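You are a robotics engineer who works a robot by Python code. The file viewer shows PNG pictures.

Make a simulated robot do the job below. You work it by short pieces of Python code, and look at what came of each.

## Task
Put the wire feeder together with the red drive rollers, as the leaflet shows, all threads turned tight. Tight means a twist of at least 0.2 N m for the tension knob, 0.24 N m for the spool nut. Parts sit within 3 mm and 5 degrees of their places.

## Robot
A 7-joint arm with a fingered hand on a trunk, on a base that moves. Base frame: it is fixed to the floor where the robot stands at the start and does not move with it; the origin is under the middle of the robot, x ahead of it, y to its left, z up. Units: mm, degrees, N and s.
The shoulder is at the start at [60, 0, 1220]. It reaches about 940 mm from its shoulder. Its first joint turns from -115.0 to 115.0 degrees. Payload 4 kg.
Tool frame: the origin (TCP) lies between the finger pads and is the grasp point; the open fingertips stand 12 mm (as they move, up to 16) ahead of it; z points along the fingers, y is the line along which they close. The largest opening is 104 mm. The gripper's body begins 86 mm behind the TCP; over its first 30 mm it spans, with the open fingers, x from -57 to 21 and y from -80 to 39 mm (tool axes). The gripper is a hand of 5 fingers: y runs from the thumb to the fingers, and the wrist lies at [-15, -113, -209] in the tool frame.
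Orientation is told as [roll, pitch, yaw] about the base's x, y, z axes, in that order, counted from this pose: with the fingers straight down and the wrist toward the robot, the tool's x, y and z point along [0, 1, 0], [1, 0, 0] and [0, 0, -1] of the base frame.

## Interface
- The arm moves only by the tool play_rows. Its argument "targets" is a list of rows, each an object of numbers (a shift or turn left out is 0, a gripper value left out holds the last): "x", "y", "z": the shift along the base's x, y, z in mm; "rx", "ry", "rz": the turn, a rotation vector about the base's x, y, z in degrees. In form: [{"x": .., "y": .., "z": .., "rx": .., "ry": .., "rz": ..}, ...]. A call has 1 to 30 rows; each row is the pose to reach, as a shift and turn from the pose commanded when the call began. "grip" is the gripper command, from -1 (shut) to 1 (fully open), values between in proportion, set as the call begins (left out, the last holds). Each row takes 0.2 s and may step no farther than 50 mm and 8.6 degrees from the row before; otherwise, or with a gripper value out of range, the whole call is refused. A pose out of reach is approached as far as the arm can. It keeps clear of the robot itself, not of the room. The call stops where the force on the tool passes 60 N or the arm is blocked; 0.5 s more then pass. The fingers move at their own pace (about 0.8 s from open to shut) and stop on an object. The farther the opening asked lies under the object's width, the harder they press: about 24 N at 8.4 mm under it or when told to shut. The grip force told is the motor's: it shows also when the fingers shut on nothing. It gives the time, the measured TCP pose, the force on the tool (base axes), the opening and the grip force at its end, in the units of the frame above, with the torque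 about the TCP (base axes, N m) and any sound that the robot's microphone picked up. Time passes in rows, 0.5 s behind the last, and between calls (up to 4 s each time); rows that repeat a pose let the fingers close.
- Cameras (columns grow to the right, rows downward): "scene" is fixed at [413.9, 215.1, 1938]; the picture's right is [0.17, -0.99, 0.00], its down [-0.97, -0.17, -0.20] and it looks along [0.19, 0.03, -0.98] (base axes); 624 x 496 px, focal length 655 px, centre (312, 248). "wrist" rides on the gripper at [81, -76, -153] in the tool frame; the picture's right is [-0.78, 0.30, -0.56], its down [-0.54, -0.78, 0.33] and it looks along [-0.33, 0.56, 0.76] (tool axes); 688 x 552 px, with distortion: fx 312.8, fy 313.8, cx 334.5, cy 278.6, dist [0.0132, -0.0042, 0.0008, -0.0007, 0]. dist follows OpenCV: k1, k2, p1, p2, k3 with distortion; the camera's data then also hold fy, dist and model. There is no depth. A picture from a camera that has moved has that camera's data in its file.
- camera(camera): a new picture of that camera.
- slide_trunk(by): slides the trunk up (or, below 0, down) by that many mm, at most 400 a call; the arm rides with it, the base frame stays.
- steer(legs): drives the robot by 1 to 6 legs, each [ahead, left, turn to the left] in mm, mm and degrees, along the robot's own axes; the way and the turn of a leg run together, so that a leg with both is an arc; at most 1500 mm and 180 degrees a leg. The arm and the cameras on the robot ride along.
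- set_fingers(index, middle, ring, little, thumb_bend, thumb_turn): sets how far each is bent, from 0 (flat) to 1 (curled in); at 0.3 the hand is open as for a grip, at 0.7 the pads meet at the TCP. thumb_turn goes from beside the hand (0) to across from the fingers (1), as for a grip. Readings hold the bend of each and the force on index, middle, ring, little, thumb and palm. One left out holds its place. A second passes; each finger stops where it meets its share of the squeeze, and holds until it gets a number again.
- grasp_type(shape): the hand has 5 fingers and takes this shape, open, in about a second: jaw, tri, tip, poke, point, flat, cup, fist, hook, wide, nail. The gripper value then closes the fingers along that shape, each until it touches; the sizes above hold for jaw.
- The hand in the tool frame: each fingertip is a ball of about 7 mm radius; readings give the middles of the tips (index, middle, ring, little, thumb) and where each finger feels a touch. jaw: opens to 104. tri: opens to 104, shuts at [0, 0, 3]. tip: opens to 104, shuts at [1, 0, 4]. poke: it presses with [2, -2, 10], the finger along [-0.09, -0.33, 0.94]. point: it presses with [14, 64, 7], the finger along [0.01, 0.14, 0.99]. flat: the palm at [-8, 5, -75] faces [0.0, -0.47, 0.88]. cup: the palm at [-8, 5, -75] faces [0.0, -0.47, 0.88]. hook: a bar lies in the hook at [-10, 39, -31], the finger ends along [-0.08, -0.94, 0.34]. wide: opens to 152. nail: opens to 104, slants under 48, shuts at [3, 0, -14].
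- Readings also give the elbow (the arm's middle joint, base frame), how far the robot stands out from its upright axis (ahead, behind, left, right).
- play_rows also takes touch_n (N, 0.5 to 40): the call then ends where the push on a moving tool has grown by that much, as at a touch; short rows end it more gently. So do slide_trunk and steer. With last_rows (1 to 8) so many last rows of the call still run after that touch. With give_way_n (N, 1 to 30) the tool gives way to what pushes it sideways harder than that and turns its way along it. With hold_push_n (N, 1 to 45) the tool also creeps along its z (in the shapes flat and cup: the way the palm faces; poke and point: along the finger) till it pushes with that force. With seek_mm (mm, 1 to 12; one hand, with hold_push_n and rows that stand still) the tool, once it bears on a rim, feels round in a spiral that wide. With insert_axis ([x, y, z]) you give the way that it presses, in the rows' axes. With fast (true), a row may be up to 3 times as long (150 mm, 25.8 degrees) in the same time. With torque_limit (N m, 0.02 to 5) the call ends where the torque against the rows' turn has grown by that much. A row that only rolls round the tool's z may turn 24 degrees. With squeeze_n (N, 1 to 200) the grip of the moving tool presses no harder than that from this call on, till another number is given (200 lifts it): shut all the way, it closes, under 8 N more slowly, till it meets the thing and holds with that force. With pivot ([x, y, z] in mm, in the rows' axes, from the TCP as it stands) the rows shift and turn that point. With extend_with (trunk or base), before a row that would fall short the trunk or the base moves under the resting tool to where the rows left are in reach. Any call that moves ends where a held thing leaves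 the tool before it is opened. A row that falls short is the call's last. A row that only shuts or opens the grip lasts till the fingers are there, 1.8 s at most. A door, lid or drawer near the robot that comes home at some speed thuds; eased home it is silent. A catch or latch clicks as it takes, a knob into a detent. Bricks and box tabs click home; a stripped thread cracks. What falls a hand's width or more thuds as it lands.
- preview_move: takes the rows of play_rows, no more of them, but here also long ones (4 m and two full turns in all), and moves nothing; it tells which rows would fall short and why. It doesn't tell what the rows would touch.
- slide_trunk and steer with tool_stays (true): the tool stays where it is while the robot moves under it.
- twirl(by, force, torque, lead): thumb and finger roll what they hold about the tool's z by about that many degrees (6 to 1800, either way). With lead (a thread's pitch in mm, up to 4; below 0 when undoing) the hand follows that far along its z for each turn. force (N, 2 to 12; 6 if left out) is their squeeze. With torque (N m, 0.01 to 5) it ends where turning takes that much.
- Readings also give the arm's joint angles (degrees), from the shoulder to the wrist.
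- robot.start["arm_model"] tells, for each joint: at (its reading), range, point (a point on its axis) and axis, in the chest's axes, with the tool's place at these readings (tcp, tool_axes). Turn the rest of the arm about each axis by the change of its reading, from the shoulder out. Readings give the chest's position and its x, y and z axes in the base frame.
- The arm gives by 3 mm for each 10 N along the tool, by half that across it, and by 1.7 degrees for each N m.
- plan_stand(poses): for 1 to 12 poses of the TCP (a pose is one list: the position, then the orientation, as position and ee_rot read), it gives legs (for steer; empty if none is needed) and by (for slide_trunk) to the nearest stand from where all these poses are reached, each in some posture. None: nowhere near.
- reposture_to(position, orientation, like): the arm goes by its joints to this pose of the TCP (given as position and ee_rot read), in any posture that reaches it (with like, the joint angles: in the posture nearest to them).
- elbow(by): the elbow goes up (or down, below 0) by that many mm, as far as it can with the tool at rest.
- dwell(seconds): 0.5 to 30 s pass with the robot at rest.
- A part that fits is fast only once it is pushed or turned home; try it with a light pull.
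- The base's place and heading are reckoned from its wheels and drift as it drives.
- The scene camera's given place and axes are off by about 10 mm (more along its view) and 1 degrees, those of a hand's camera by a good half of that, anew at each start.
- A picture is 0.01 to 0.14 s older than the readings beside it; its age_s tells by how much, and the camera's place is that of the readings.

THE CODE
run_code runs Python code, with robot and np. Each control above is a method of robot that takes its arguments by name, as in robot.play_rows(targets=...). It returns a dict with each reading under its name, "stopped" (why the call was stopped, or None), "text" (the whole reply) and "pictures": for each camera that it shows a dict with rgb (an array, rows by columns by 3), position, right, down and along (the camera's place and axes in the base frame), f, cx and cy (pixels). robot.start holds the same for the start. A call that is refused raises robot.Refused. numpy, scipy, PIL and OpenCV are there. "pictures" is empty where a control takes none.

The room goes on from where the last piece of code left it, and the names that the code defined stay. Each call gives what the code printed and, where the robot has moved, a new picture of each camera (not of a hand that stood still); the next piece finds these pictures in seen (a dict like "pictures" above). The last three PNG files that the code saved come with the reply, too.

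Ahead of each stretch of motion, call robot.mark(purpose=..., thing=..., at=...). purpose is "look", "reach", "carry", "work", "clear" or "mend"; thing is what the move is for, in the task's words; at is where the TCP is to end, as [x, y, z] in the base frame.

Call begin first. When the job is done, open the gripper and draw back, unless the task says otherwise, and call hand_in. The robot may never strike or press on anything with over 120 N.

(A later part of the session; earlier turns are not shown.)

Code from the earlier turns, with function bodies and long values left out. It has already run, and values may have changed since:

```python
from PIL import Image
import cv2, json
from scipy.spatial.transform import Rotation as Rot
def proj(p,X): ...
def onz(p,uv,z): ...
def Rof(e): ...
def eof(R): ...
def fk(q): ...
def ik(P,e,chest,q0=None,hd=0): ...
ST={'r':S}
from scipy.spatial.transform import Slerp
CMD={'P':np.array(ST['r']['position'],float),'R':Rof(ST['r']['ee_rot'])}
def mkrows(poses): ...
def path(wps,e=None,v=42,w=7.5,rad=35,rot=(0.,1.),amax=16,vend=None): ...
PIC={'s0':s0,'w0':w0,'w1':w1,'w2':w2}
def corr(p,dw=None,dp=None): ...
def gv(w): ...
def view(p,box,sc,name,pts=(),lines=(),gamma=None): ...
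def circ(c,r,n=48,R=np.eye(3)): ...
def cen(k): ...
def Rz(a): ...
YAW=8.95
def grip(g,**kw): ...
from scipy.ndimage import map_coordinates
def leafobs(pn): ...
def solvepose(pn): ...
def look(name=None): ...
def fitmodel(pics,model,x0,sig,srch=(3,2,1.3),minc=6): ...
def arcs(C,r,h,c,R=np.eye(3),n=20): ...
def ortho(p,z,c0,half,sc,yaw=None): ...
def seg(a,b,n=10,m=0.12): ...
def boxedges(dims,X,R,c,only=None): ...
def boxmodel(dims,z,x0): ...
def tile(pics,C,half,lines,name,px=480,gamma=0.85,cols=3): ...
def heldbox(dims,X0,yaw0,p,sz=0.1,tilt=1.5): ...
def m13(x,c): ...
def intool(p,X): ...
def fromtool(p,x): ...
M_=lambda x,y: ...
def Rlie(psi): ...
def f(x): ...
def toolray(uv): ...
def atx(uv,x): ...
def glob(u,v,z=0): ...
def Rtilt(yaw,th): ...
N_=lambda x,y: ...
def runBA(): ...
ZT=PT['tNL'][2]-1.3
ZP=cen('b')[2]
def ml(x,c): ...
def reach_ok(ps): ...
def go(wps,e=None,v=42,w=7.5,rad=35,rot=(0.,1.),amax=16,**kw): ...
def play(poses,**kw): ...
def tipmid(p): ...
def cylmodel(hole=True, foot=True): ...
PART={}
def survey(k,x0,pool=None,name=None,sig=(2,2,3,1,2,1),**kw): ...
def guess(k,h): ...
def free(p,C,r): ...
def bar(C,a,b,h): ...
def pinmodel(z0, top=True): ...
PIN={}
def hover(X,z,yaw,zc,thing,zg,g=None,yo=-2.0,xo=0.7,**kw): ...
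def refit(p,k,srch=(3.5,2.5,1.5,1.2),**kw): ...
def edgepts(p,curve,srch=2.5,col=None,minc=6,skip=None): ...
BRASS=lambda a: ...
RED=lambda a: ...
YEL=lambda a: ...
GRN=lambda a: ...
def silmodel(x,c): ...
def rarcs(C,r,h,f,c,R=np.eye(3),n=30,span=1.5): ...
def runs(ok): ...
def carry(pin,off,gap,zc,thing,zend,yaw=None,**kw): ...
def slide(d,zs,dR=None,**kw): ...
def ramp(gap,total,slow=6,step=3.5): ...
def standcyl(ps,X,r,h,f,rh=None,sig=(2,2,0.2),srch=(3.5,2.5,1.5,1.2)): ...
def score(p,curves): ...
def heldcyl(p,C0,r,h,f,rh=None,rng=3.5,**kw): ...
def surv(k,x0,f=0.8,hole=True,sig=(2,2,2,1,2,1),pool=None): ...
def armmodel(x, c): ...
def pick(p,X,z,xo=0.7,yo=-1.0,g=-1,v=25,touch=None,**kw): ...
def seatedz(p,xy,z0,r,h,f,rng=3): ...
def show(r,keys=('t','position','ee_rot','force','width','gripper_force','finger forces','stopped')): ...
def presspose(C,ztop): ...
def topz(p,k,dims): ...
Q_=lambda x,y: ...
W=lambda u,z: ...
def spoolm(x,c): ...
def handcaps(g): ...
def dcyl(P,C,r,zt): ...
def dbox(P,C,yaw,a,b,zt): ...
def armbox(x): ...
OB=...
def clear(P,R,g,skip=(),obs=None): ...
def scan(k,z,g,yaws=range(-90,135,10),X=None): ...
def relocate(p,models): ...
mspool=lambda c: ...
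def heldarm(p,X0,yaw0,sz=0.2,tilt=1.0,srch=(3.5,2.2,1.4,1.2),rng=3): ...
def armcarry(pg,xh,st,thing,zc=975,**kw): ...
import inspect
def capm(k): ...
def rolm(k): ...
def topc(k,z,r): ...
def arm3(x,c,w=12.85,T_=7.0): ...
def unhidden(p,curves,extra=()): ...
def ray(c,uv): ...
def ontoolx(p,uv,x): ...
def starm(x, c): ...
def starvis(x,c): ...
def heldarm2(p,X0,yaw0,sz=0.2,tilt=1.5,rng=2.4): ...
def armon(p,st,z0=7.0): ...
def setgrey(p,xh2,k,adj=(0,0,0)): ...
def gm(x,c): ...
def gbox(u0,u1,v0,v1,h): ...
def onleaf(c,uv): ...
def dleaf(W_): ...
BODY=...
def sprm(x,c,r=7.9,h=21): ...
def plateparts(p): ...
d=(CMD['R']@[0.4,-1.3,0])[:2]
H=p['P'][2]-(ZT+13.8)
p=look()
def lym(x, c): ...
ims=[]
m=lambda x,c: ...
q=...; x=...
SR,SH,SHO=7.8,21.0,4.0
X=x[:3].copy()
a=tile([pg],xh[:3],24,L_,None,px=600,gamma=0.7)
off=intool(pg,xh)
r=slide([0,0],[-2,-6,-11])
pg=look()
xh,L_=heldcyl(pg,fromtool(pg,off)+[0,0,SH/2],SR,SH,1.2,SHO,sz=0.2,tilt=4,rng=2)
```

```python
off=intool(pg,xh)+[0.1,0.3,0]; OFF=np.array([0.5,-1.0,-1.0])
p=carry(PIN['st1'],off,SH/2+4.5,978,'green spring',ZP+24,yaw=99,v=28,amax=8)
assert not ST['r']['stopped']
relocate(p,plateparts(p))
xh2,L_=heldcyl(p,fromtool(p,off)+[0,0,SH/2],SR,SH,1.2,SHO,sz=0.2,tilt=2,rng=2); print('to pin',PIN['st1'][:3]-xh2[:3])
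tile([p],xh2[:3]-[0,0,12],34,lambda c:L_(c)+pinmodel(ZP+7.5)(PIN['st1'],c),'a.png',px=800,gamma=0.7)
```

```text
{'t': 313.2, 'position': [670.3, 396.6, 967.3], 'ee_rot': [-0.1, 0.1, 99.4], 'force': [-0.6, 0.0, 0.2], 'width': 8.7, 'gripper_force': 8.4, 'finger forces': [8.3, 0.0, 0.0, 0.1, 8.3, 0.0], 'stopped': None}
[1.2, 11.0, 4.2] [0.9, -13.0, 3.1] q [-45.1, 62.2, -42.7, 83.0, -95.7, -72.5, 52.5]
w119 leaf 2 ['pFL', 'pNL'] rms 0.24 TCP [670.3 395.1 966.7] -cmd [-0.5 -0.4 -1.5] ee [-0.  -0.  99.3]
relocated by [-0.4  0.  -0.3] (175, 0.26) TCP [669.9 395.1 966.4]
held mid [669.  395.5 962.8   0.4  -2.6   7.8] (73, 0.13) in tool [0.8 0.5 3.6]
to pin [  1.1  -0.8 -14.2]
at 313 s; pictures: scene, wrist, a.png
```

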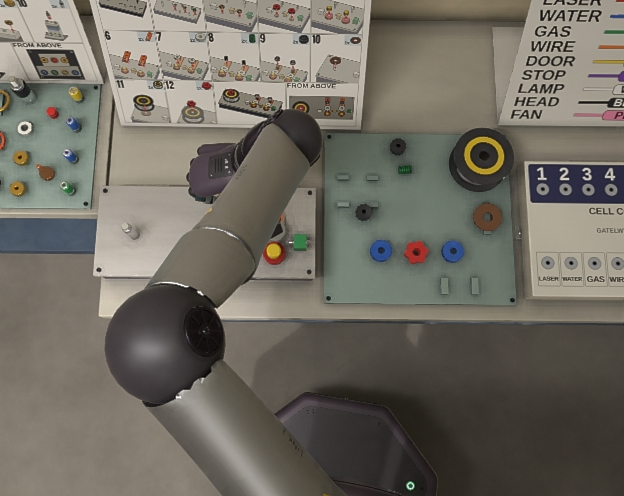

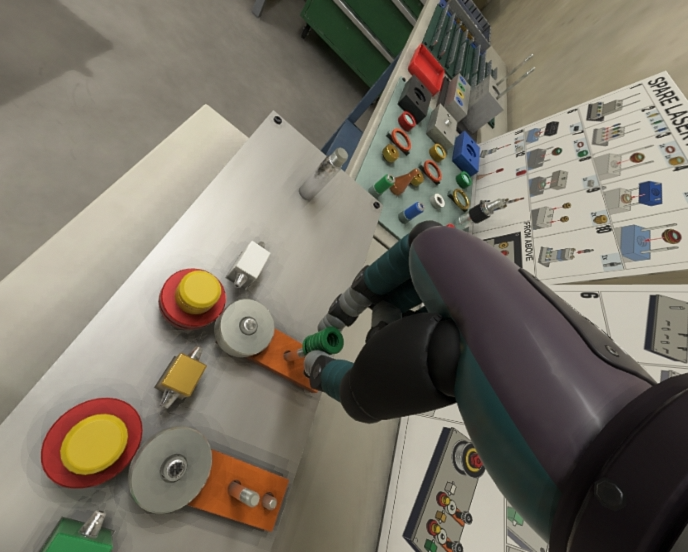

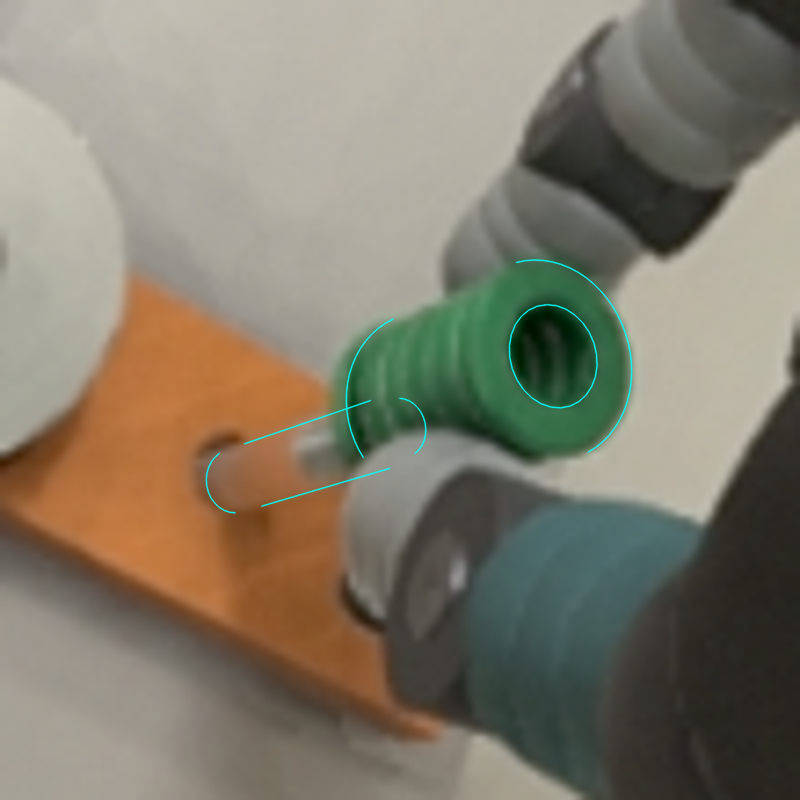

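```python
r=slide([1.4,-0.7],[0.7,1.8,3,4.3,5.7,7.2,9,12,16,21,26,30,32.5,33.5],touch_n=2.5); show(r); print(r.get('touch'))
p=look(); h=fromtool(p,[0.8,0.5,3.6])[2]-SH/2-ZP; print('foot over plate',h)
if h<13:
    robot.mark(purpose='clear',thing='green spring',at=[float(CMD['P'][0]),float(CMD['P'][1]),975])
    r=grip(gv(26)); show(r); p=look()
C=np.r_[PIN['st1'][:2],ZP+7.7+SH]
tile([p],C-[0,0,8],34,lambda c:rarcs(C,SR,SH,1.2,c)+pinmodel(ZP+7.5)(PIN['st1'],c)[3:],'a.png',px=700,gamma=0.7)
```

```text
{'t': 316.4, 'position': [670.8, 395.3, 934.2], 'ee_rot': [-0.1, 0.0, 99.4], 'force': [-0.1, 0.4, 0.0], 'width': 8.7, 'gripper_force': 8.8, 'finger forces': [8.6, 0.1, 0.0, 0.0, 8.3, 0.0], 'stopped': None}
[[0.6, 5.6, 4.1], None, None, None, [0.4, -8.3, 3.4]]
w120 leaf 1 ['pFL', 'pNL'] rms 0.25 TCP [671.2 394.8 934.2] -cmd [-1.   0.  -0.4] ee [ 0.1  0.  99.3]
foot over plate 10.767209732930382
{'t': 318.0, 'position': [670.7, 395.3, 934.1], 'ee_rot': [-0.1, 0.1, 99.4], 'force': [-0.2, 0.1, 0.9], 'width': 25.8, 'gripper_force': 0.0, 'finger forces': [0.1, 0.0, 0.0, 0.0, 0.0, 0.0], 'stopped': None} mean force: [-0.09, 0.05, -0.26]
w121 leaf 1 ['pFL', 'pNL'] rms 0.25 TCP [671.2 394.8 934.1] -cmd [-1.   0.  -0.5] ee [ 0.1  0.1 99.3]
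at 318 s; pictures: scene, wrist, a.png
```

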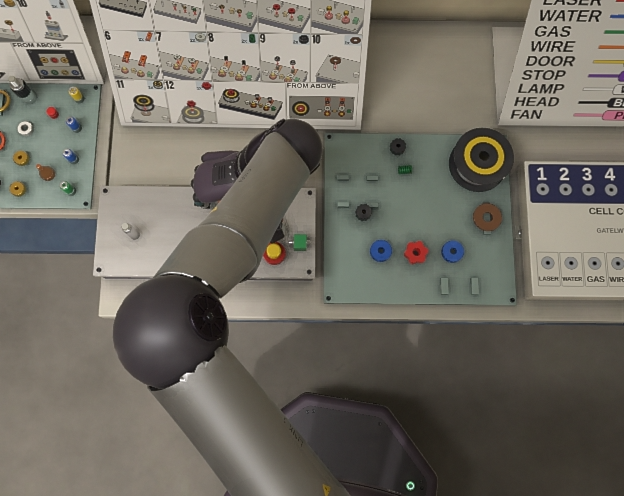

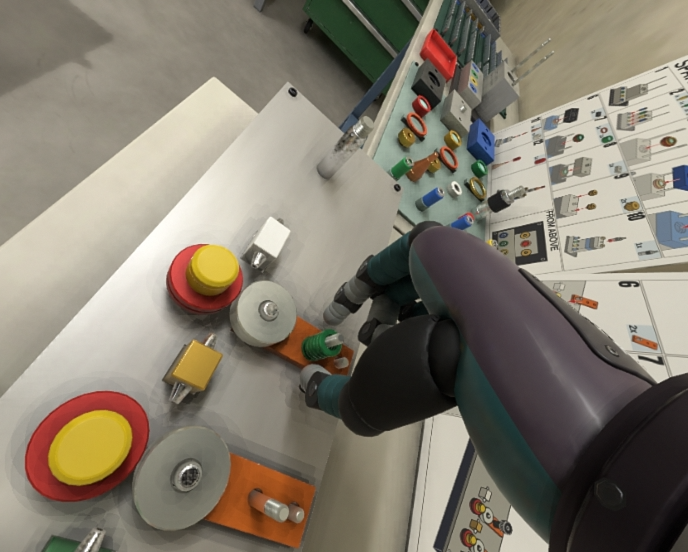

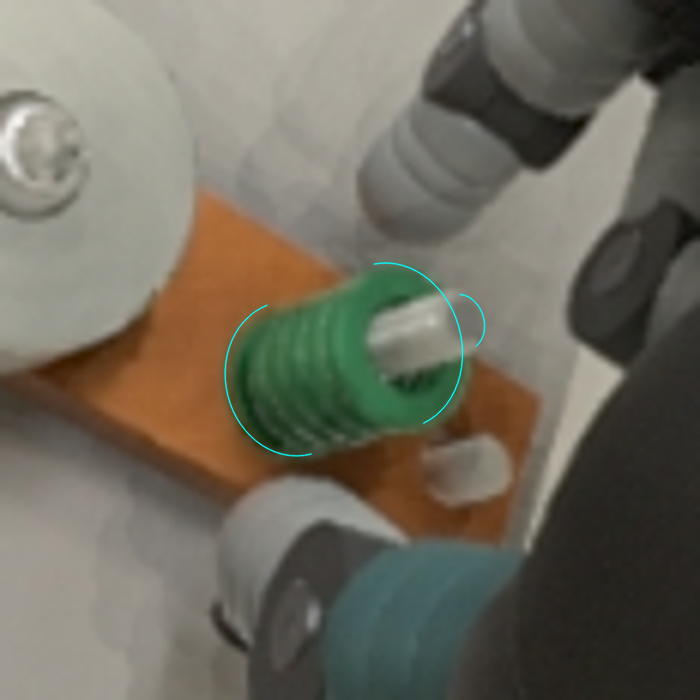

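```python
OB.pop('spr1',None)
def greenpts(q,C,rad=45):
    c=corr(q); u=proj(c,C)[0]; a=q['rgb'].astype(float); m=(a[...,1]-0.5*(a[...,0]+a[...,2]))/(a.sum(2)/3+10)>0.3
    yy,xx=np.nonzero(m); k=np.hypot(xx-u[0],yy-u[1])<rad
    return np.array([onz(c,(a_,b_),ZT+7.6) for a_,b_ in zip(xx[k],yy[k])])
res=[]
for n in('w115','w116','w117','w118'):
    P=greenpts(PIC[n],[799,113,ZT+8])[:,:2]
    (cx,cy),(w,h),an=cv2.minAreaRect(((P-[800,110])).astype(np.float32)); 
    if w<h: w,h,an=h,w,an+90
    print(n,cx+800,cy+110,w,h,an%180); res.append((cx+800,cy+110,an%180))
LS=np.mean(res,0); print(LS)
def Rlean(yaw,th): return Rof([0,0,yaw])@Rot.from_euler('y',-th,degrees=True).as_matrix()
print(Rlean(0,30)[:,2],'(z must point to -tool x side i.e. -y world)')
OB['tray']=lambda W_:W_[:,2]-ZT
def bodyclear(P,R,obs): 
    W_=BODY@R.T+P; return min((round(float(f(W_).min()),1),k) for k,f in obs.items())
ax=Rz(LS[2])@[1,0,0]
for th in(-15,-20,-25,-30,-35):
  for s in(0,-2.5):
    R=Rlean(LS[2]-90,th); C=np.r_[LS[:2],ZT+8.8]+s*ax; P=C-R@[0.7,0,3.6]
    print(th,s,clear(P,R,18.5,('tray',)),clear(P,R,18.5,('tray','knob2')),bodyclear(P,R,OB))
```

```text
w115 798.7351274490356 113.494797706604 23.083179473876953 15.133563041687012 102.25280857086182
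w116 798.5915203094482 113.707932472229 23.235504150390625 14.916918754577637 102.41863822937012
w117 798.5532259941101 113.67309474945068 23.246356964111328 14.90156078338623 101.94448566436768
w118 798.7985291481018 113.49584579467773 23.243844985961914 14.816764831542969 102.06043815612793
[798.7 113.6 102.2]
[ 0.  -0.5 -0.9] (z must point to -tool x side i.e. -y world)
-15 0 (-1.4, 'knob2', 'index') (13.2, 'spool', 'little') (36.1, 'spool')
-15 -2.5 (0.2, 'knob2', 'index') (10.9, 'spool', 'little') (36.1, 'spool')
-20 0 (-0.9, 'knob2', 'index') (7.6, 'spool', 'little') (28.9, 'spool')
-20 -2.5 (0.8, 'knob2', 'index') (5.6, 'spool', 'little') (28.9, 'spool')
-25 0 (-0.3, 'knob2', 'index') (1.9, 'spool', 'little') (21.1, 'spool')
-25 -2.5 (-0.4, 'spool', 'little') (-0.4, 'spool', 'little') (21.1, 'spool')
-30 0 (-4.7, 'spool', 'little') (-4.7, 'spool', 'little') (13.0, 'spool')
-30 -2.5 (-6.0, 'spool', 'little') (-6.0, 'spool', 'little') (13.0, 'spool')
-35 0 (-9.4, 'spool', 'little') (-9.4, 'spool', 'little') (4.5, 'spool')
-35 -2.5 (-10.0, 'spool', 'little') (-10.0, 'spool', 'little') (4.5, 'spool')
at 318 s; pictures: none, as the robot has not moved
```

```python
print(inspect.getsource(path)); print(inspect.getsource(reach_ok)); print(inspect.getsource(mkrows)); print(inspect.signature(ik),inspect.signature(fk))
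TH=-20; Rp=Rlean(LS[2]-90,TH); Cg=np.r_[LS[:2],ZT+8.8]-2.5*ax; Pp=Cg-Rp@[0.7,1.2,3.6]
for yaw in(85,99,115):
    Rq=Rlean(yaw,90+TH); Pq=np.r_[PIN['st2'][:2],ZP+39.2+4.5+13.5]-Rq@[0.7,0,3.6]
    S=Slerp([0,1],Rot.from_matrix([Rp,Rq]))
    poses=[(CMD['P']+[0,0,50],CMD['R']),(Pp+[0,0,100],Rp),(Pp,Rp),(Pp+[0,0,100],Rp)]+[(Pp+[0,0,130]+(Pq-Pp-[0,0,100])*s,S(s).as_matrix()) for s in(.25,.5,.75,1)]+[(Pq,Rq),(Pq-[0,0,20],Rq)]
    r=robot.preview_move(targets=mkrows(poses)); print(yaw,np.degrees(Rot.from_matrix(Rq@Rp.T).magnitude()),r['text'])
```

```text
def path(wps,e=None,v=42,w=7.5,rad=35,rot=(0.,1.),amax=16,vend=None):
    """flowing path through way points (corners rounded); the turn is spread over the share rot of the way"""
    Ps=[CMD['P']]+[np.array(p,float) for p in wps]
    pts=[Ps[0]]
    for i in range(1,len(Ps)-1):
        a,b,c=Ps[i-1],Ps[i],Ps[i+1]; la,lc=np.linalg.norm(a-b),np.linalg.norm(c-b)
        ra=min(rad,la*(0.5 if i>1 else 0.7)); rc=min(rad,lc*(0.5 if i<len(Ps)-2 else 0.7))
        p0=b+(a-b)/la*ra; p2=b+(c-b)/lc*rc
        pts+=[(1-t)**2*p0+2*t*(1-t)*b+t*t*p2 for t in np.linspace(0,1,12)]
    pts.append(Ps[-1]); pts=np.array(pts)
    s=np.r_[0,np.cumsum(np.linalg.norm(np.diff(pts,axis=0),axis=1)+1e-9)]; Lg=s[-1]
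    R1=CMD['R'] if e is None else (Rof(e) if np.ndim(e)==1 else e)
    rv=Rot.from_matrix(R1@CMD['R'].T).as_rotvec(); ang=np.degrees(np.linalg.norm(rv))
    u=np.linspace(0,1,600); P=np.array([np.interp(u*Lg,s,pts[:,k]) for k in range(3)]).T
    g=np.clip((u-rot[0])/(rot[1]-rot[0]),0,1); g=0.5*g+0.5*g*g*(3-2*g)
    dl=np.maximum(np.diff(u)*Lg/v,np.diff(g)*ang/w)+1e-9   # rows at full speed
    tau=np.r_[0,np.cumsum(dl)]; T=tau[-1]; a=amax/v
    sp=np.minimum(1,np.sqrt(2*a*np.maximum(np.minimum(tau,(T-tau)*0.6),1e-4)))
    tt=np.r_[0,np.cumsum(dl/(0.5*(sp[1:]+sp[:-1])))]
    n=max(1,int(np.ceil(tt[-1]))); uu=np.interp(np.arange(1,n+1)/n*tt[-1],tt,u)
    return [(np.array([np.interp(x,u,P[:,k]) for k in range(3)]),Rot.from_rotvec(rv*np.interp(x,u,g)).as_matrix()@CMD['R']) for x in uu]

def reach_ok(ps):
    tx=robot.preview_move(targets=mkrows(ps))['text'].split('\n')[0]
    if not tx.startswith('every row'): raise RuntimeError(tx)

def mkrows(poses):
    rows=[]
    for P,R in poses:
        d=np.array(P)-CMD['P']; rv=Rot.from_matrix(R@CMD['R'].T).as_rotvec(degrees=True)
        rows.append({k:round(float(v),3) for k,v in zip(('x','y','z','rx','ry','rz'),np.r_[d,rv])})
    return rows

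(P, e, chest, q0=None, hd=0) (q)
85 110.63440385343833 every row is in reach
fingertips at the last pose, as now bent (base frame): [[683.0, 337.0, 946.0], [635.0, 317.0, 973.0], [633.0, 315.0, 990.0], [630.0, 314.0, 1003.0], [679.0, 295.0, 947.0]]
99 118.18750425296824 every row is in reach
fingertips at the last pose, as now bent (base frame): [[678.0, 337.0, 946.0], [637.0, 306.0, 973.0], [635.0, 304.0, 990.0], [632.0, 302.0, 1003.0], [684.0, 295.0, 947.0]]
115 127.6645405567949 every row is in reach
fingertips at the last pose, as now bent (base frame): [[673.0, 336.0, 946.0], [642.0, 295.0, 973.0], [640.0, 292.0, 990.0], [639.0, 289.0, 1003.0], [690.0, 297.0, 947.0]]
at 318 s; pictures: scene, wrist
```

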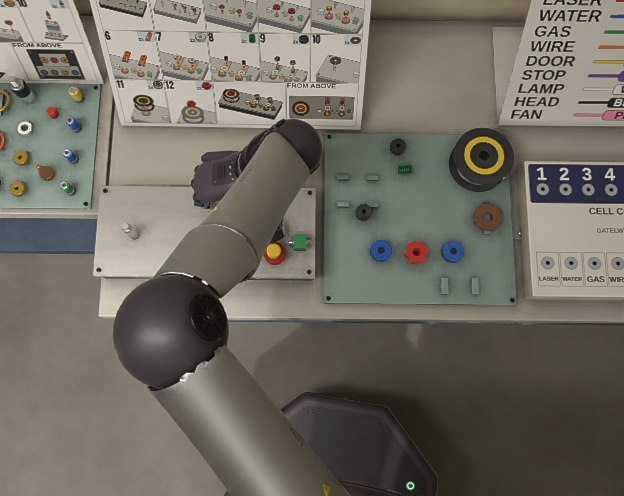

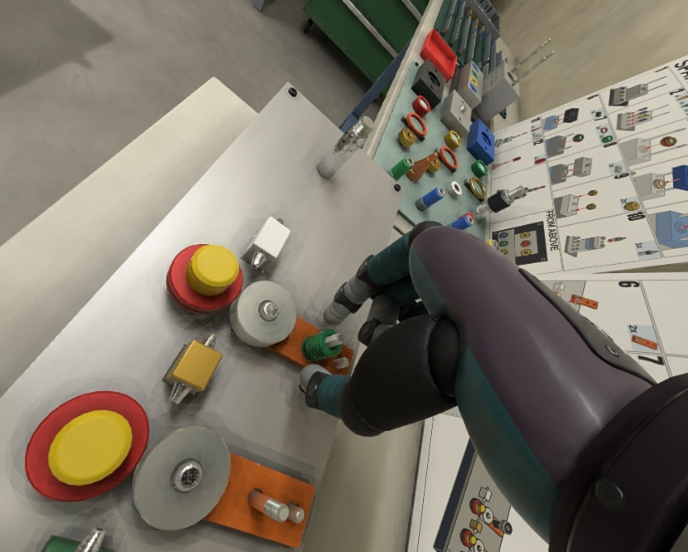

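```python
robot.mark(purpose='mend',thing='green spring',at=[float(v) for v in Pp])
t=Pp+[0,0,30]
r=go([np.r_[CMD['P'][:2],988],[t[0],t[1],975],t],Rp,rad=30,rot=(0.14,0.88)); show(r); print(r['joint angles'],r['fingertips'])
p=look()
P=greenpts(p,[799,113,ZT+8],24)[:,:2]
(cx,cy),(w,h),an=cv2.minAreaRect(((P-[800,110])).astype(np.float32)); print(cx+800,cy+110,w,h,an)
view(p,(230,280,400,430),6,'a.png',lines=lym(np.r_[LS,22,7.5],corr(p))+rarcs(PART['knob2'][:3],13.4,13,1,corr(p)),gamma=0.7)
```

```text
{'t': 322.2, 'position': [797.8, 110.1, 907.3], 'ee_rot': [19.9, 0.2, 12.2], 'force': [0.7, 0.5, 0.2], 'width': 25.8, 'gripper_force': 0.0, 'finger forces': [0.1, 0.0, 0.0, 0.0, 0.0, 0.0], 'stopped': None}
[-14.3, 72.1, -43.1, 82.7, -70.3, -58.0, 94.2] [[-0.3, 20.8, 4.8], [-9.0, -4.0, -46.9], [-25.0, -6.5, -55.3], [-37.1, -8.3, -62.5], [0.7, -22.0, 3.2]]
w122 leaf 10 ['tFL'] rms 0.20 TCP [797.3 110.2 907.2] -cmd [-1.1  1.1 -1.1] ee [19.9  0.2 12.3]
799.3005228042603 113.52752876281738 15.045075416564941 23.56206512451172 13.558060646057129
at 322 s; pictures: scene, wrist, a.png
```

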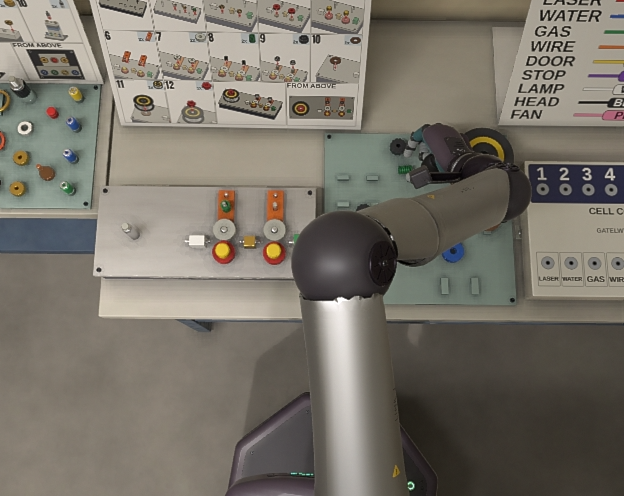

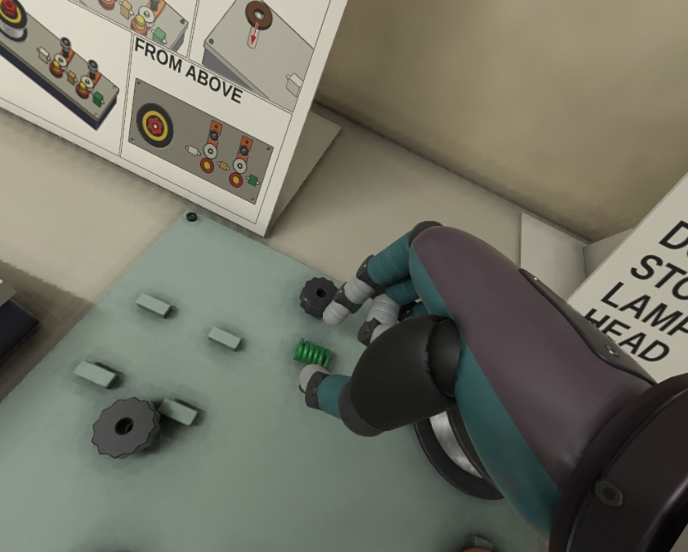

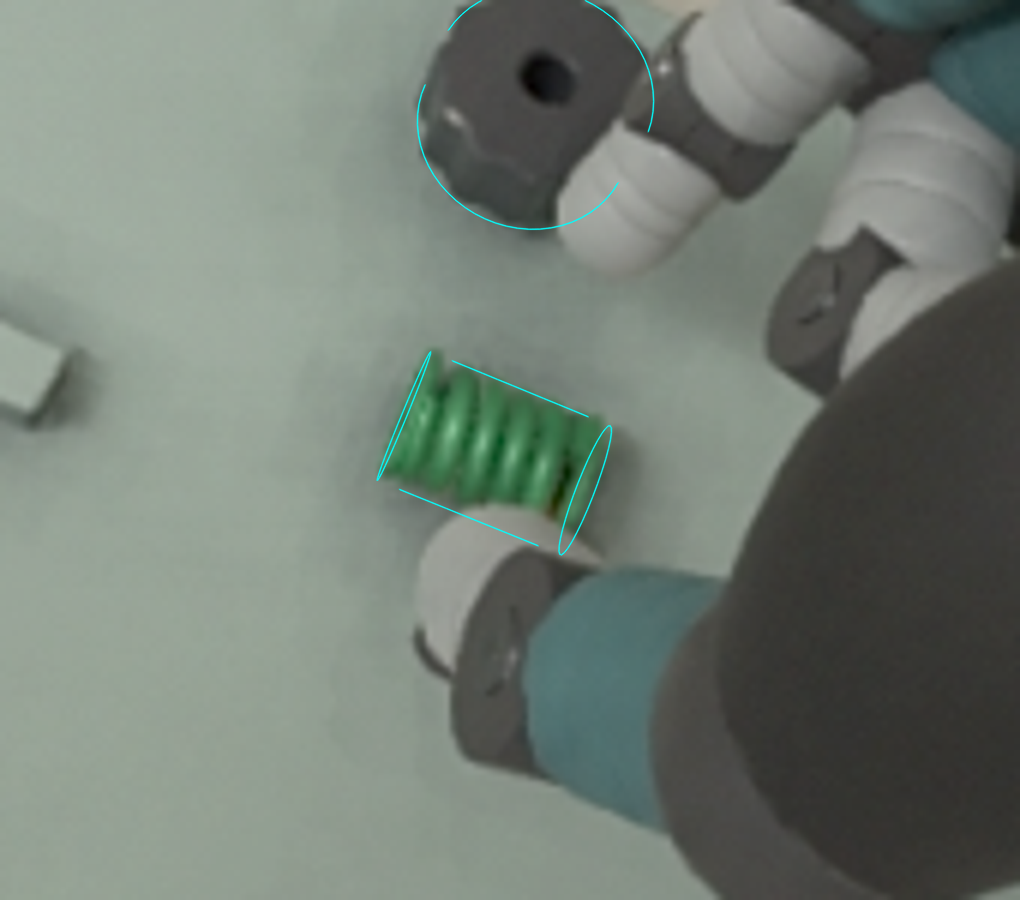

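```python
Cg=np.r_[(LS[:2]+[799.3,113.5])/2,ZT+8.8]-2.0*ax; Pp=Cg-Rp@[0.5,0.5,3.6]; d=Pp-p['P']; H=-d[2]; print(d)
r=slide(d,[5,12,18,H-6,H-3.5,H-2,H-1,H,H+0.8,H+1.6],touch_n=2,grip=gv(22)); show(r); print(r['fingertips'][0],r['fingertips'][4],r.get('touch'))
p=look()
print('spring in tool',intool(p,Cg-[0,0,1.2]))
a=view(p,(270,290,380,400),6,None,lines=lym(np.r_[LS,22,7.5],corr(p)),gamma=0.7); Image.fromarray(a).save('a.png')
```

```text
[  1.9  -0.4 -28.8]
{'t': 325.0, 'position': [800.0, 109.9, 878.8], 'ee_rot': [19.9, 0.2, 12.2], 'force': [0.0, 0.5, 0.3], 'width': 23.8, 'gripper_force': 0.1, 'finger forces': [0.1, 0.1, 0.0, 0.0, 0.1, 0.1], 'stopped': "stopped in row 10: the force on the tool changed by as much as was asked; the commanded pose now lies on the row's line, as far along as the tool got"}
[0.3, 18.3, 3.9] [-0.2, -18.4, 1.8] None
w123 leaf 3 ['tFL'] rms 0.33 TCP [799.  110.  878.4] -cmd [-1.3  1.3 -0.4] ee [19.8  0.2 12.3]
spring in tool [-0.1  0.7  4.7]
at 325 s; pictures: scene, wrist, a.png
```

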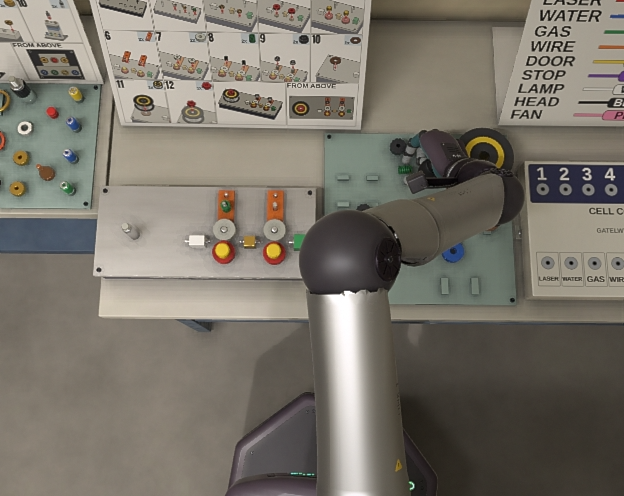

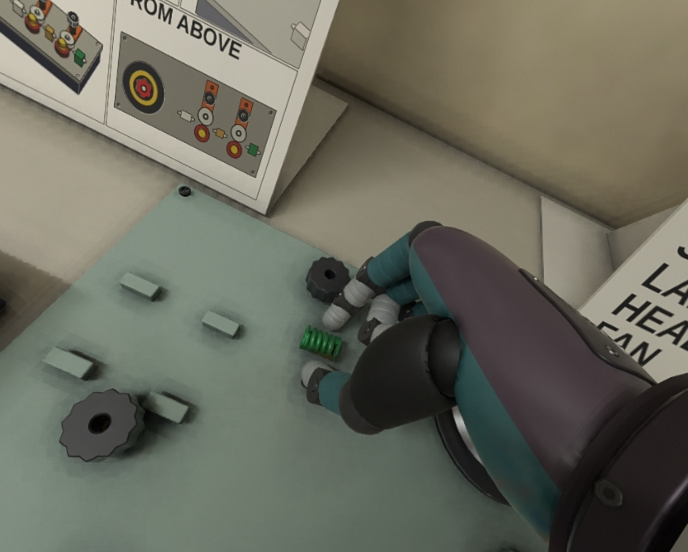

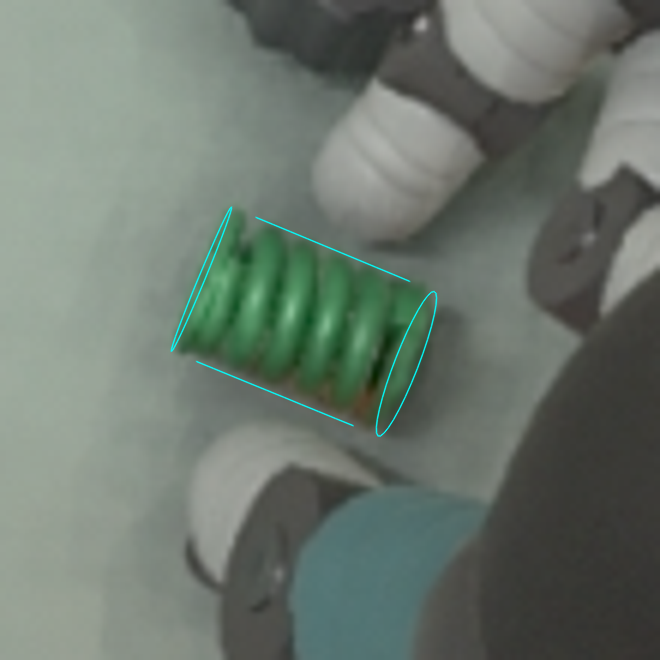

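```python
r=play([(CMD['P']+CMD['R']@[0,0.6,0]-[0,0,0.5],CMD['R'])]*4,grip=-1,squeeze_n=8); show(r); print(r['fingertips'][0],r['fingertips'][4],r.get('touch'))
p1=look()
r=slide([0,0],[-2,-6,-11]); show(r); print(r['fingertips'][0],r['fingertips'][4],r.get('touch'))
pg=look()
Image.fromarray(np.hstack([view(q,(280,300,370,390),7,None,gamma=0.7) for q in(p1,pg)])).save('a.png')
```

```text
{'t': 326.9, 'position': [800.0, 110.3, 878.7], 'ee_rot': [19.9, 0.2, 12.2], 'force': [0.2, -0.4, 1.0], 'width': 9.4, 'gripper_force': 7.6, 'finger forces': [7.9, 0.1, 0.0, 0.0, 9.1, 0.0], 'stopped': None} mean force: [-0.19, -0.07, 1.06]
[0.9, 10.4, 4.0] [-0.6, -14.2, 2.6] [[1.2, 6.2, 4.5], None, None, None, [-0.2, -9.7, 4.0]]
w124 leaf 3 ['tFL'] rms 0.32 TCP [799.  110.4 878.3] -cmd [-2.   1.6  0. ] ee [19.8  0.2 12.2]
{'t': 328.0, 'position': [799.9, 109.0, 888.9], 'ee_rot': [19.9, 0.1, 12.2], 'force': [0.1, 0.4, -0.6], 'width': 9.4, 'gripper_force': 8.2, 'finger forces': [7.7, 0.1, 0.1, 0.1, 7.7, 0.1], 'stopped': None}
[0.9, 10.4, 4.0] [-0.6, -14.2, 2.6] [[0.6, 6.5, 3.7], None, None, None, [0.9, -9.1, 3.3]]
w125 leaf 5 ['tFL'] rms 0.25 TCP [799.5 110.5 889.4] -cmd [-1.4  1.7  0.1] ee [19.8  0.2 12.2]
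at 328 s; pictures: scene, wrist, a.png
```

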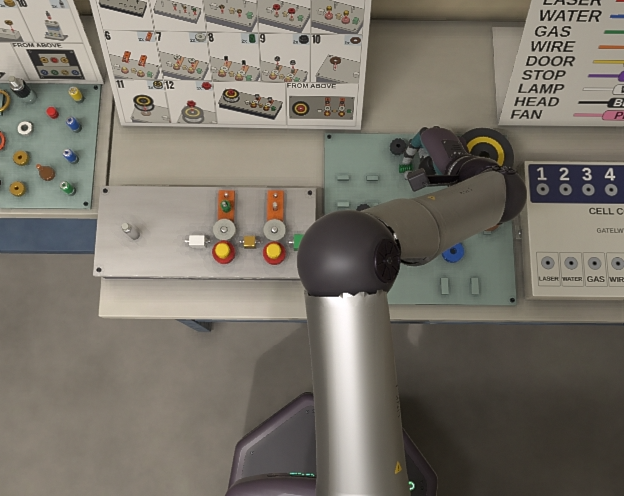

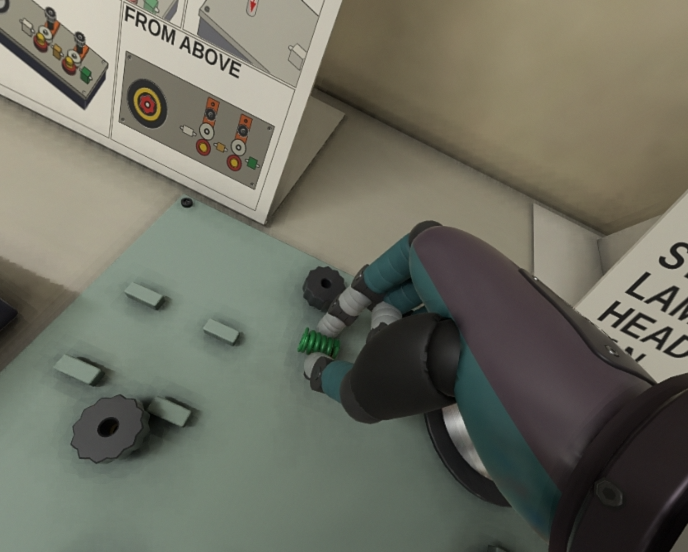

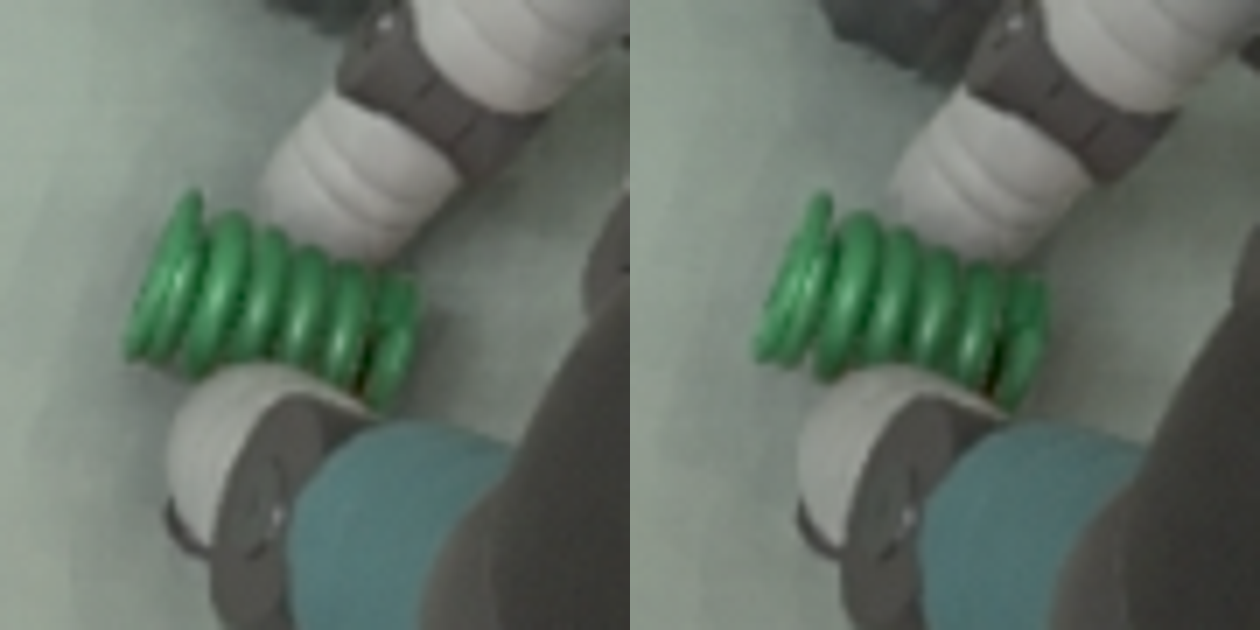

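```python
def gscore(q):
    a=q['rgb'].astype(float); return (a[...,1]-0.5*(a[...,0]+a[...,2]))/(a.sum(2)/3+10)
# template of the lying spring from the picture before closing, laid into the plane of its axis
def patch(q,C,hd):
    s,t=np.meshgrid(np.arange(-14,14.01,.25),np.arange(-2.5,10.01,.25)); a=Rz(hd)@[1,0,0]; n=Rz(hd-90)@[1,0,0]
    X=np.r_[C[:2],ZT+7.5]+s[...,None]*a+t[...,None]*n; u=proj(corr(q),X.reshape(-1,3))
    return map_coordinates(gscore(q),[u[:,1],u[:,0]],order=1).reshape(s.shape)
q0=PIC['w123']; P=greenpts(q0,[799,113,ZT+8],30)[:,:2]; (cx,cy),(w,h),an=cv2.minAreaRect((P-[800,110]).astype(np.float32)); print(cx+800,cy+110,w,h,an)
C0=np.array([cx+800,cy+110]); T0=patch(q0,C0,102.4)
from scipy.optimize import minimize
rr=minimize(lambda x:((patch(p1,C0+x[:2],102.4+x[2])-T0)**2).mean(),[0,0,0],method='Powell'); print(rr.x,rr.fun)
Cs=np.r_[C0+rr.x[:2],ZT+7.5]; a_=Rz(102.4+rr.x[2])@[1,0,0]
sC=intool(p1,Cs); sA=p1['R'].T@a_; print('middle in tool',sC,'axis in tool',sA)
def cylm(p,C,A,r=7.5,L=22):
    C=fromtool(p,C); a=p['R']@A; n=np.cross(a,[0.3,0.5,0.8]); n/=np.linalg.norm(n); R=np.c_[n,np.cross(a,n),a]; c=corr(p)
    w=np.cross(a,C-c['position']); w/=np.linalg.norm(w)
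    return [circ(C+s*a*L/2,r,32,R) for s in(-1,1)]+[seg(C+s*w*r-a*L/2,C+s*w*r+a*L/2,10) for s in(-1,1)]
view(pg,(280,300,370,390),9,'a.png',gamma=0.7,lines=cylm(pg,sC,sA))
```

```text
799.0262222290039 113.19918823242188 15.360544204711914 23.831851959228516 12.993277549743652
[-2.   0.4  0.2] 0.0043855399492439325
middle in tool [ 1.9 -1.2  5.4] axis in tool [ 0.9 -0.   0.3]
at 328 s; pictures: a.png
```

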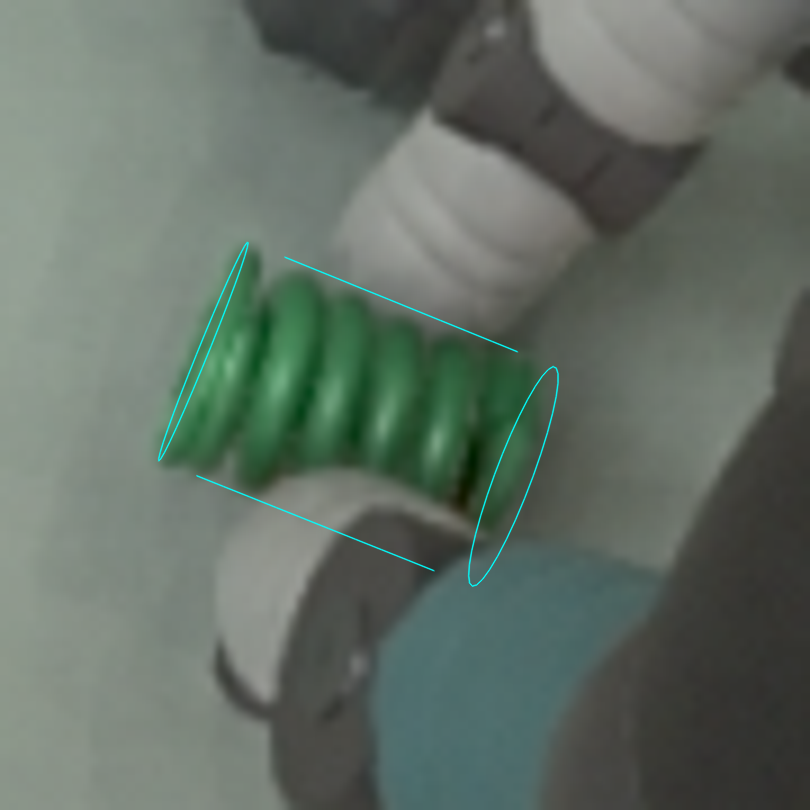

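```python
Rq=Rlean(97,70); v=Rq@sA; axv=np.cross(v,[0,0,-1]); Rq=Rot.from_rotvec(axv).as_matrix()@Rq; print(Rq@sA,eof(Rq))
sB=sC+10.8*sA
OFF=np.array([0.3,-0.7,-1.2])
t=PIN['st2'][:3]+[0,0,6]-Rq@sB-OFF; print(t)
ps=path([np.r_[CMD['P'][:2],1000],[t[0],t[1],1000],t],Rq,28,7.0,35,(0.17,0.9),8); print(len(ps))
def dplate(W_,top=41):
    L=(W_-cen('b'))@Rz(-YAW).T; z=W_[:,2]-ZP
    b=lambda u0,u1,v0,v1,h:np.linalg.norm(np.c_[np.maximum(0,np.maximum(u0-L[:,0],L[:,0]-u1)),np.maximum(0,np.maximum(v0-L[:,1],L[:,1]-v1)),np.maximum(0,z-h)],axis=1)
    return np.min([b(-56,95,-105,249,0),b(-37,37,-92,92,23),b(-30,-7,-51,51,35),b(47,64,32,48,40),b(-15,5,174,194,70)],axis=0)
O2=dict(OB,plate=dplate); O2.pop('tray')
O2['table']=lambda W_:W_[:,2]-ZT
BODY2=np.vstack([BODY,[[-15+a,-113+b,-209+c_] for a in(-45,45) for b in(-45,45) for c_ in(-30,30)],[[50,-70,-140]]])
for P,R in ps[2::2]+[(t-[0,0,22],Rq)]:
    W_=BODY2@R.T+P; print(np.round(P),min((round(float(f(W_).min()),1),k) for k,f in O2.items()),clear(P,R,12,obs=O2))
reach_ok(ps)
```

```text
[-0. -0. -1.] [-70.2  -0.4  97. ]
[677.6 317.3 970.2]
25
[801. 109. 925.] (75.9, 'spool') (32.9, 'knob2', 'index')
[800. 110. 976.] (133.0, 'spool') (82.2, 'knob2', 'index')
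[789. 129. 999.] (162.4, 'spool') (99, '', '')
[ 774.  153. 1000.] (174.1, 'spool') (99, '', '')
[ 761.  176. 1000.] (153.0, 'plate') (99, '', '')
[ 749.  197. 1000.] (123.4, 'plate') (99, '', '')
[ 736.  219. 1000.] (100.9, 'plate') (89.0, 'plate', 'index')
[ 722.  242. 1000.] (85.9, 'plate') (78.6, 'plate', 'thumb')
[ 706.  269. 1000.] (74.6, 'plate') (66.3, 'plate', 'thumb')
[687. 301. 999.] (61.3, 'plate') (57.1, 'plate', 'index')
[678. 317. 980.] (43.0, 'plate') (37.1, 'plate', 'index')
[678. 317. 970.] (33.3, 'plate') (27.4, 'plate', 'index')
[678. 317. 948.] (12.5, 'plate') (6.3, 'plate', 'index')
at 328 s; pictures: scene, wrist
```

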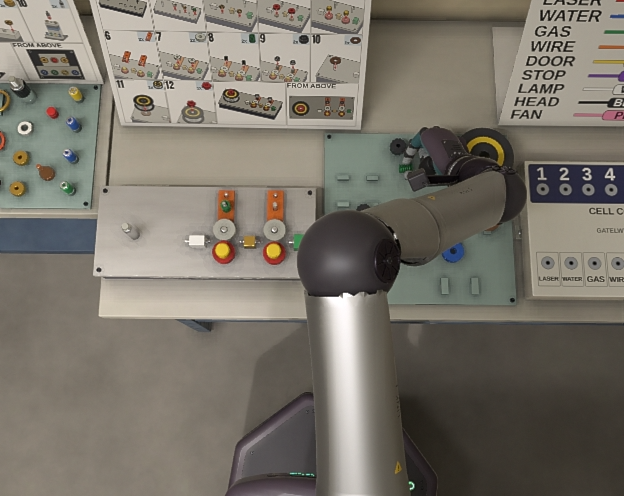

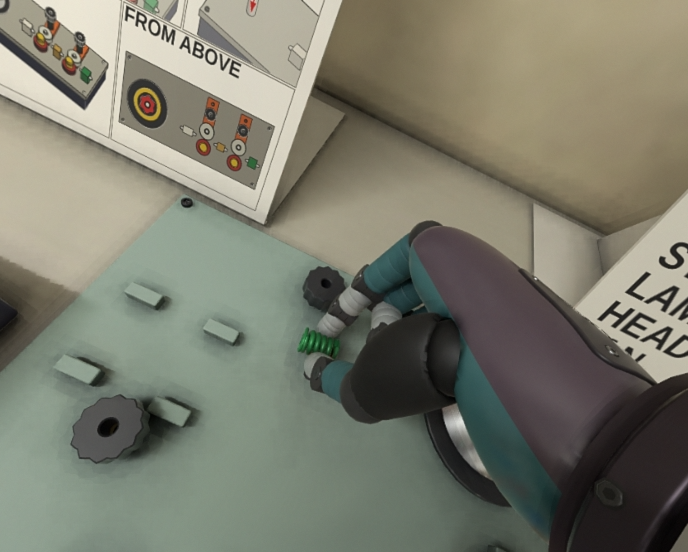

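```python
robot.mark(purpose='carry',thing='green spring',at=[float(t[0]),float(t[1]),950])
r=go([np.r_[CMD['P'][:2],988],[t[0],t[1],988],t],Rq,v=28,w=7.0,rad=35,rot=(0.15,0.92),amax=8); show(r); print(r['joint angles'],r['elbow'],r['fingertips'][0],r['fingertips'][4])
p=look(); c=corr(p)
print('to stud',PIN['st2'][:3]-fromtool(p,sB),'axis',p['R']@sA)
view(p,(220,260,380,400),7,'a.png',gamma=0.7,lines=cylm(p,sC,sA)+pinmodel(ZP+7.5)(PIN['st2'],c)+pinmodel(ZP+28)(PIN['st1'],c))
```

```text
{'t': 331.1, 'position': [757.3, 182.0, 988.3], 'ee_rot': [-20.0, -18.2, 49.6], 'force': [0.0, -0.1, -0.2], 'width': 0.0, 'gripper_force': 1.2, 'finger forces': [0.0, 0.0, 0.1, 0.0, 0.1, 0.0], 'stopped': 'stopped in row 14: the held thing left the tool; the commanded pose is now the measured one'} heard: thud
[-33.9, 60.3, -48.5, 109.4, -43.9, -65.1, 28.6] [458.2, 288.8, 1394.3] [0.6, 5.9, 5.0] [0.1, -8.3, 3.1]
w126 leaf 26 ['pFR', 'tFL'] rms 0.17 TCP [756.5 182.3 988.3] -cmd [-0.8  0.3  0. ] ee [-19.5 -17.8  49.2]
to stud [-69.5 126.2 -27.4] axis [-0.5  0.6 -0.6]
at 331 s; pictures: scene, wrist, a.png
```

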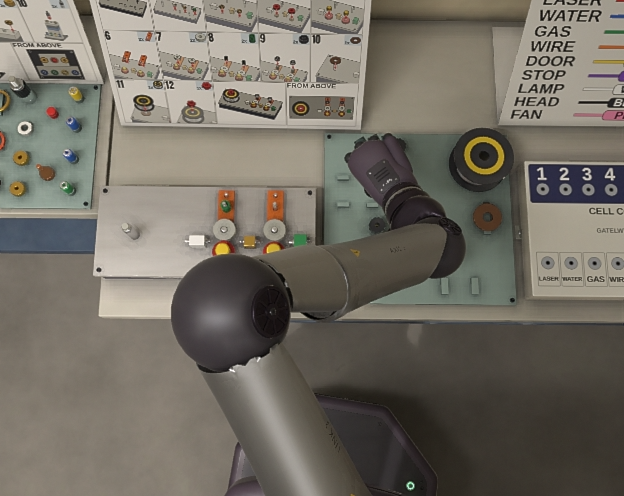

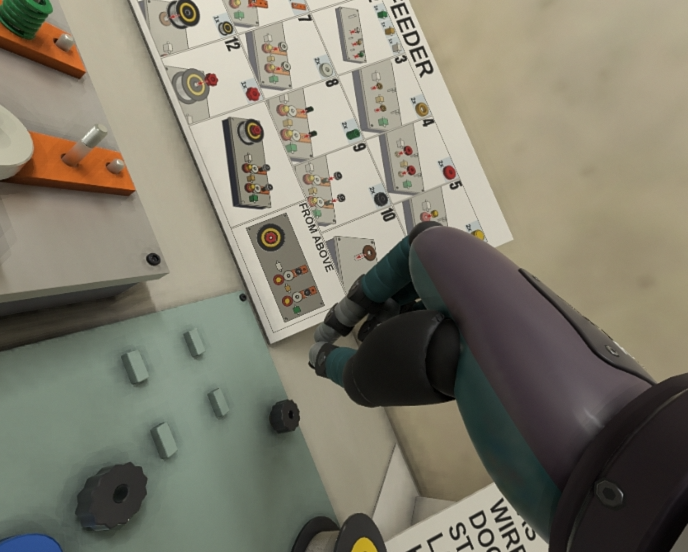

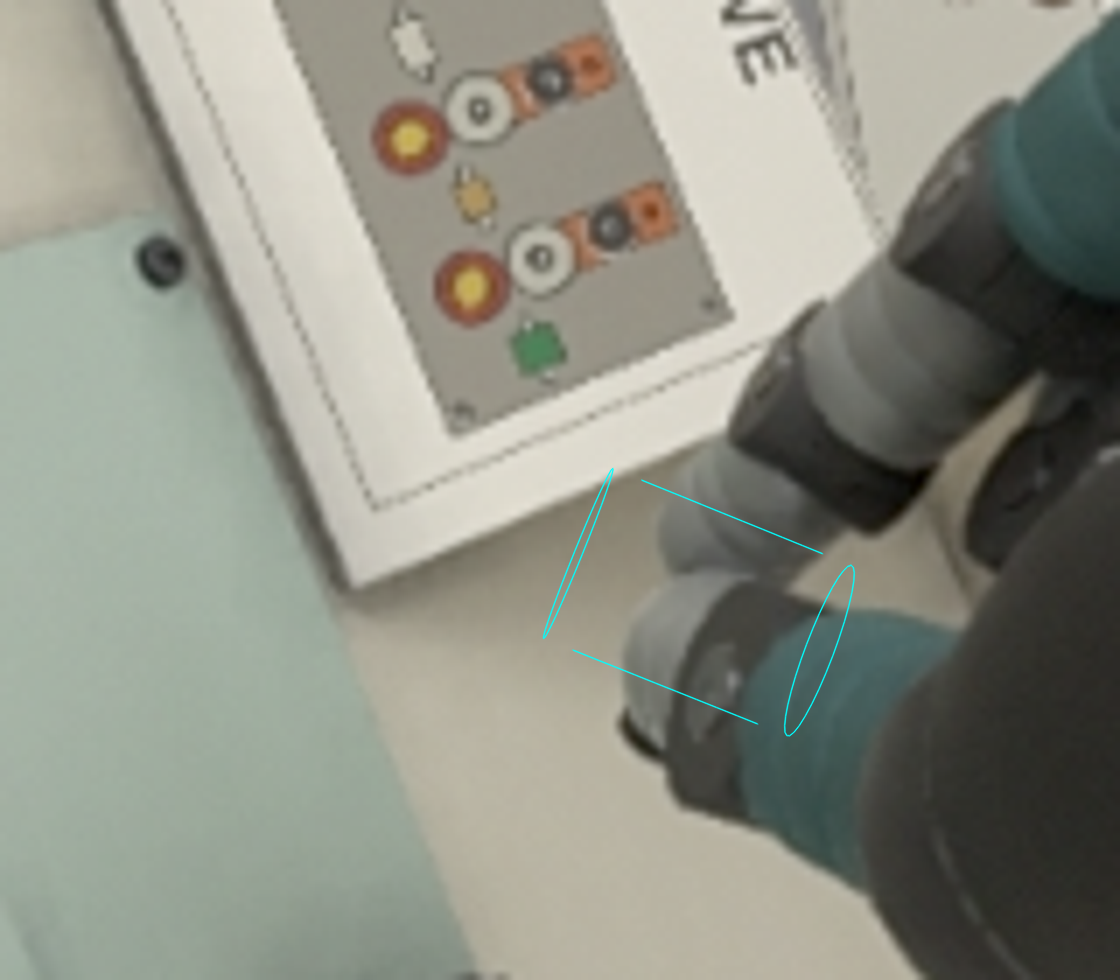

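```python
p=look()
sc=robot.camera(camera='scene')['pictures']['scene']
Image.fromarray(sc['rgb']).resize((1560,1240),Image.BICUBIC).save('b.png')
view(p,(0,0,688,552),2,'a.png',gamma=0.7)
from scipy import ndimage as ndi
for q in(p,sc):
    g=gscore(q)>0.3; lab,n=ndi.label(g)
    print([(np.round(ndi.center_of_mass(lab==i+1))[::-1],int((lab==i+1).sum())) for i in range(n) if (lab==i+1).sum()>6])
```

```text
w127 leaf 26 ['pFR', 'tFL'] rms 0.17 TCP [756.5 182.3 988.3] -cmd [-0.8  0.3  0. ] ee [-19.5 -17.8  49.2]
[(array([24., 15.]), 1472), (array([382.,  14.]), 35), (array([353., 134.]), 72), (array([254., 198.]), 36), (array([296., 309.]), 28), (array([364., 546.]), 202)]
[(array([614.,  32.]), 39), (array([252.,  38.]), 25), (array([77., 96.]), 22), (array([478., 156.]), 151), (array([499., 152.]), 45), (array([ 68., 189.]), 60), (array([226., 207.]), 53), (array([300., 239.]), 135), (array([221., 248.]), 51), (array([272., 248.]), 23), (array([410., 485.]), 13)]
at 331 s; pictures: b.png, a.png
```

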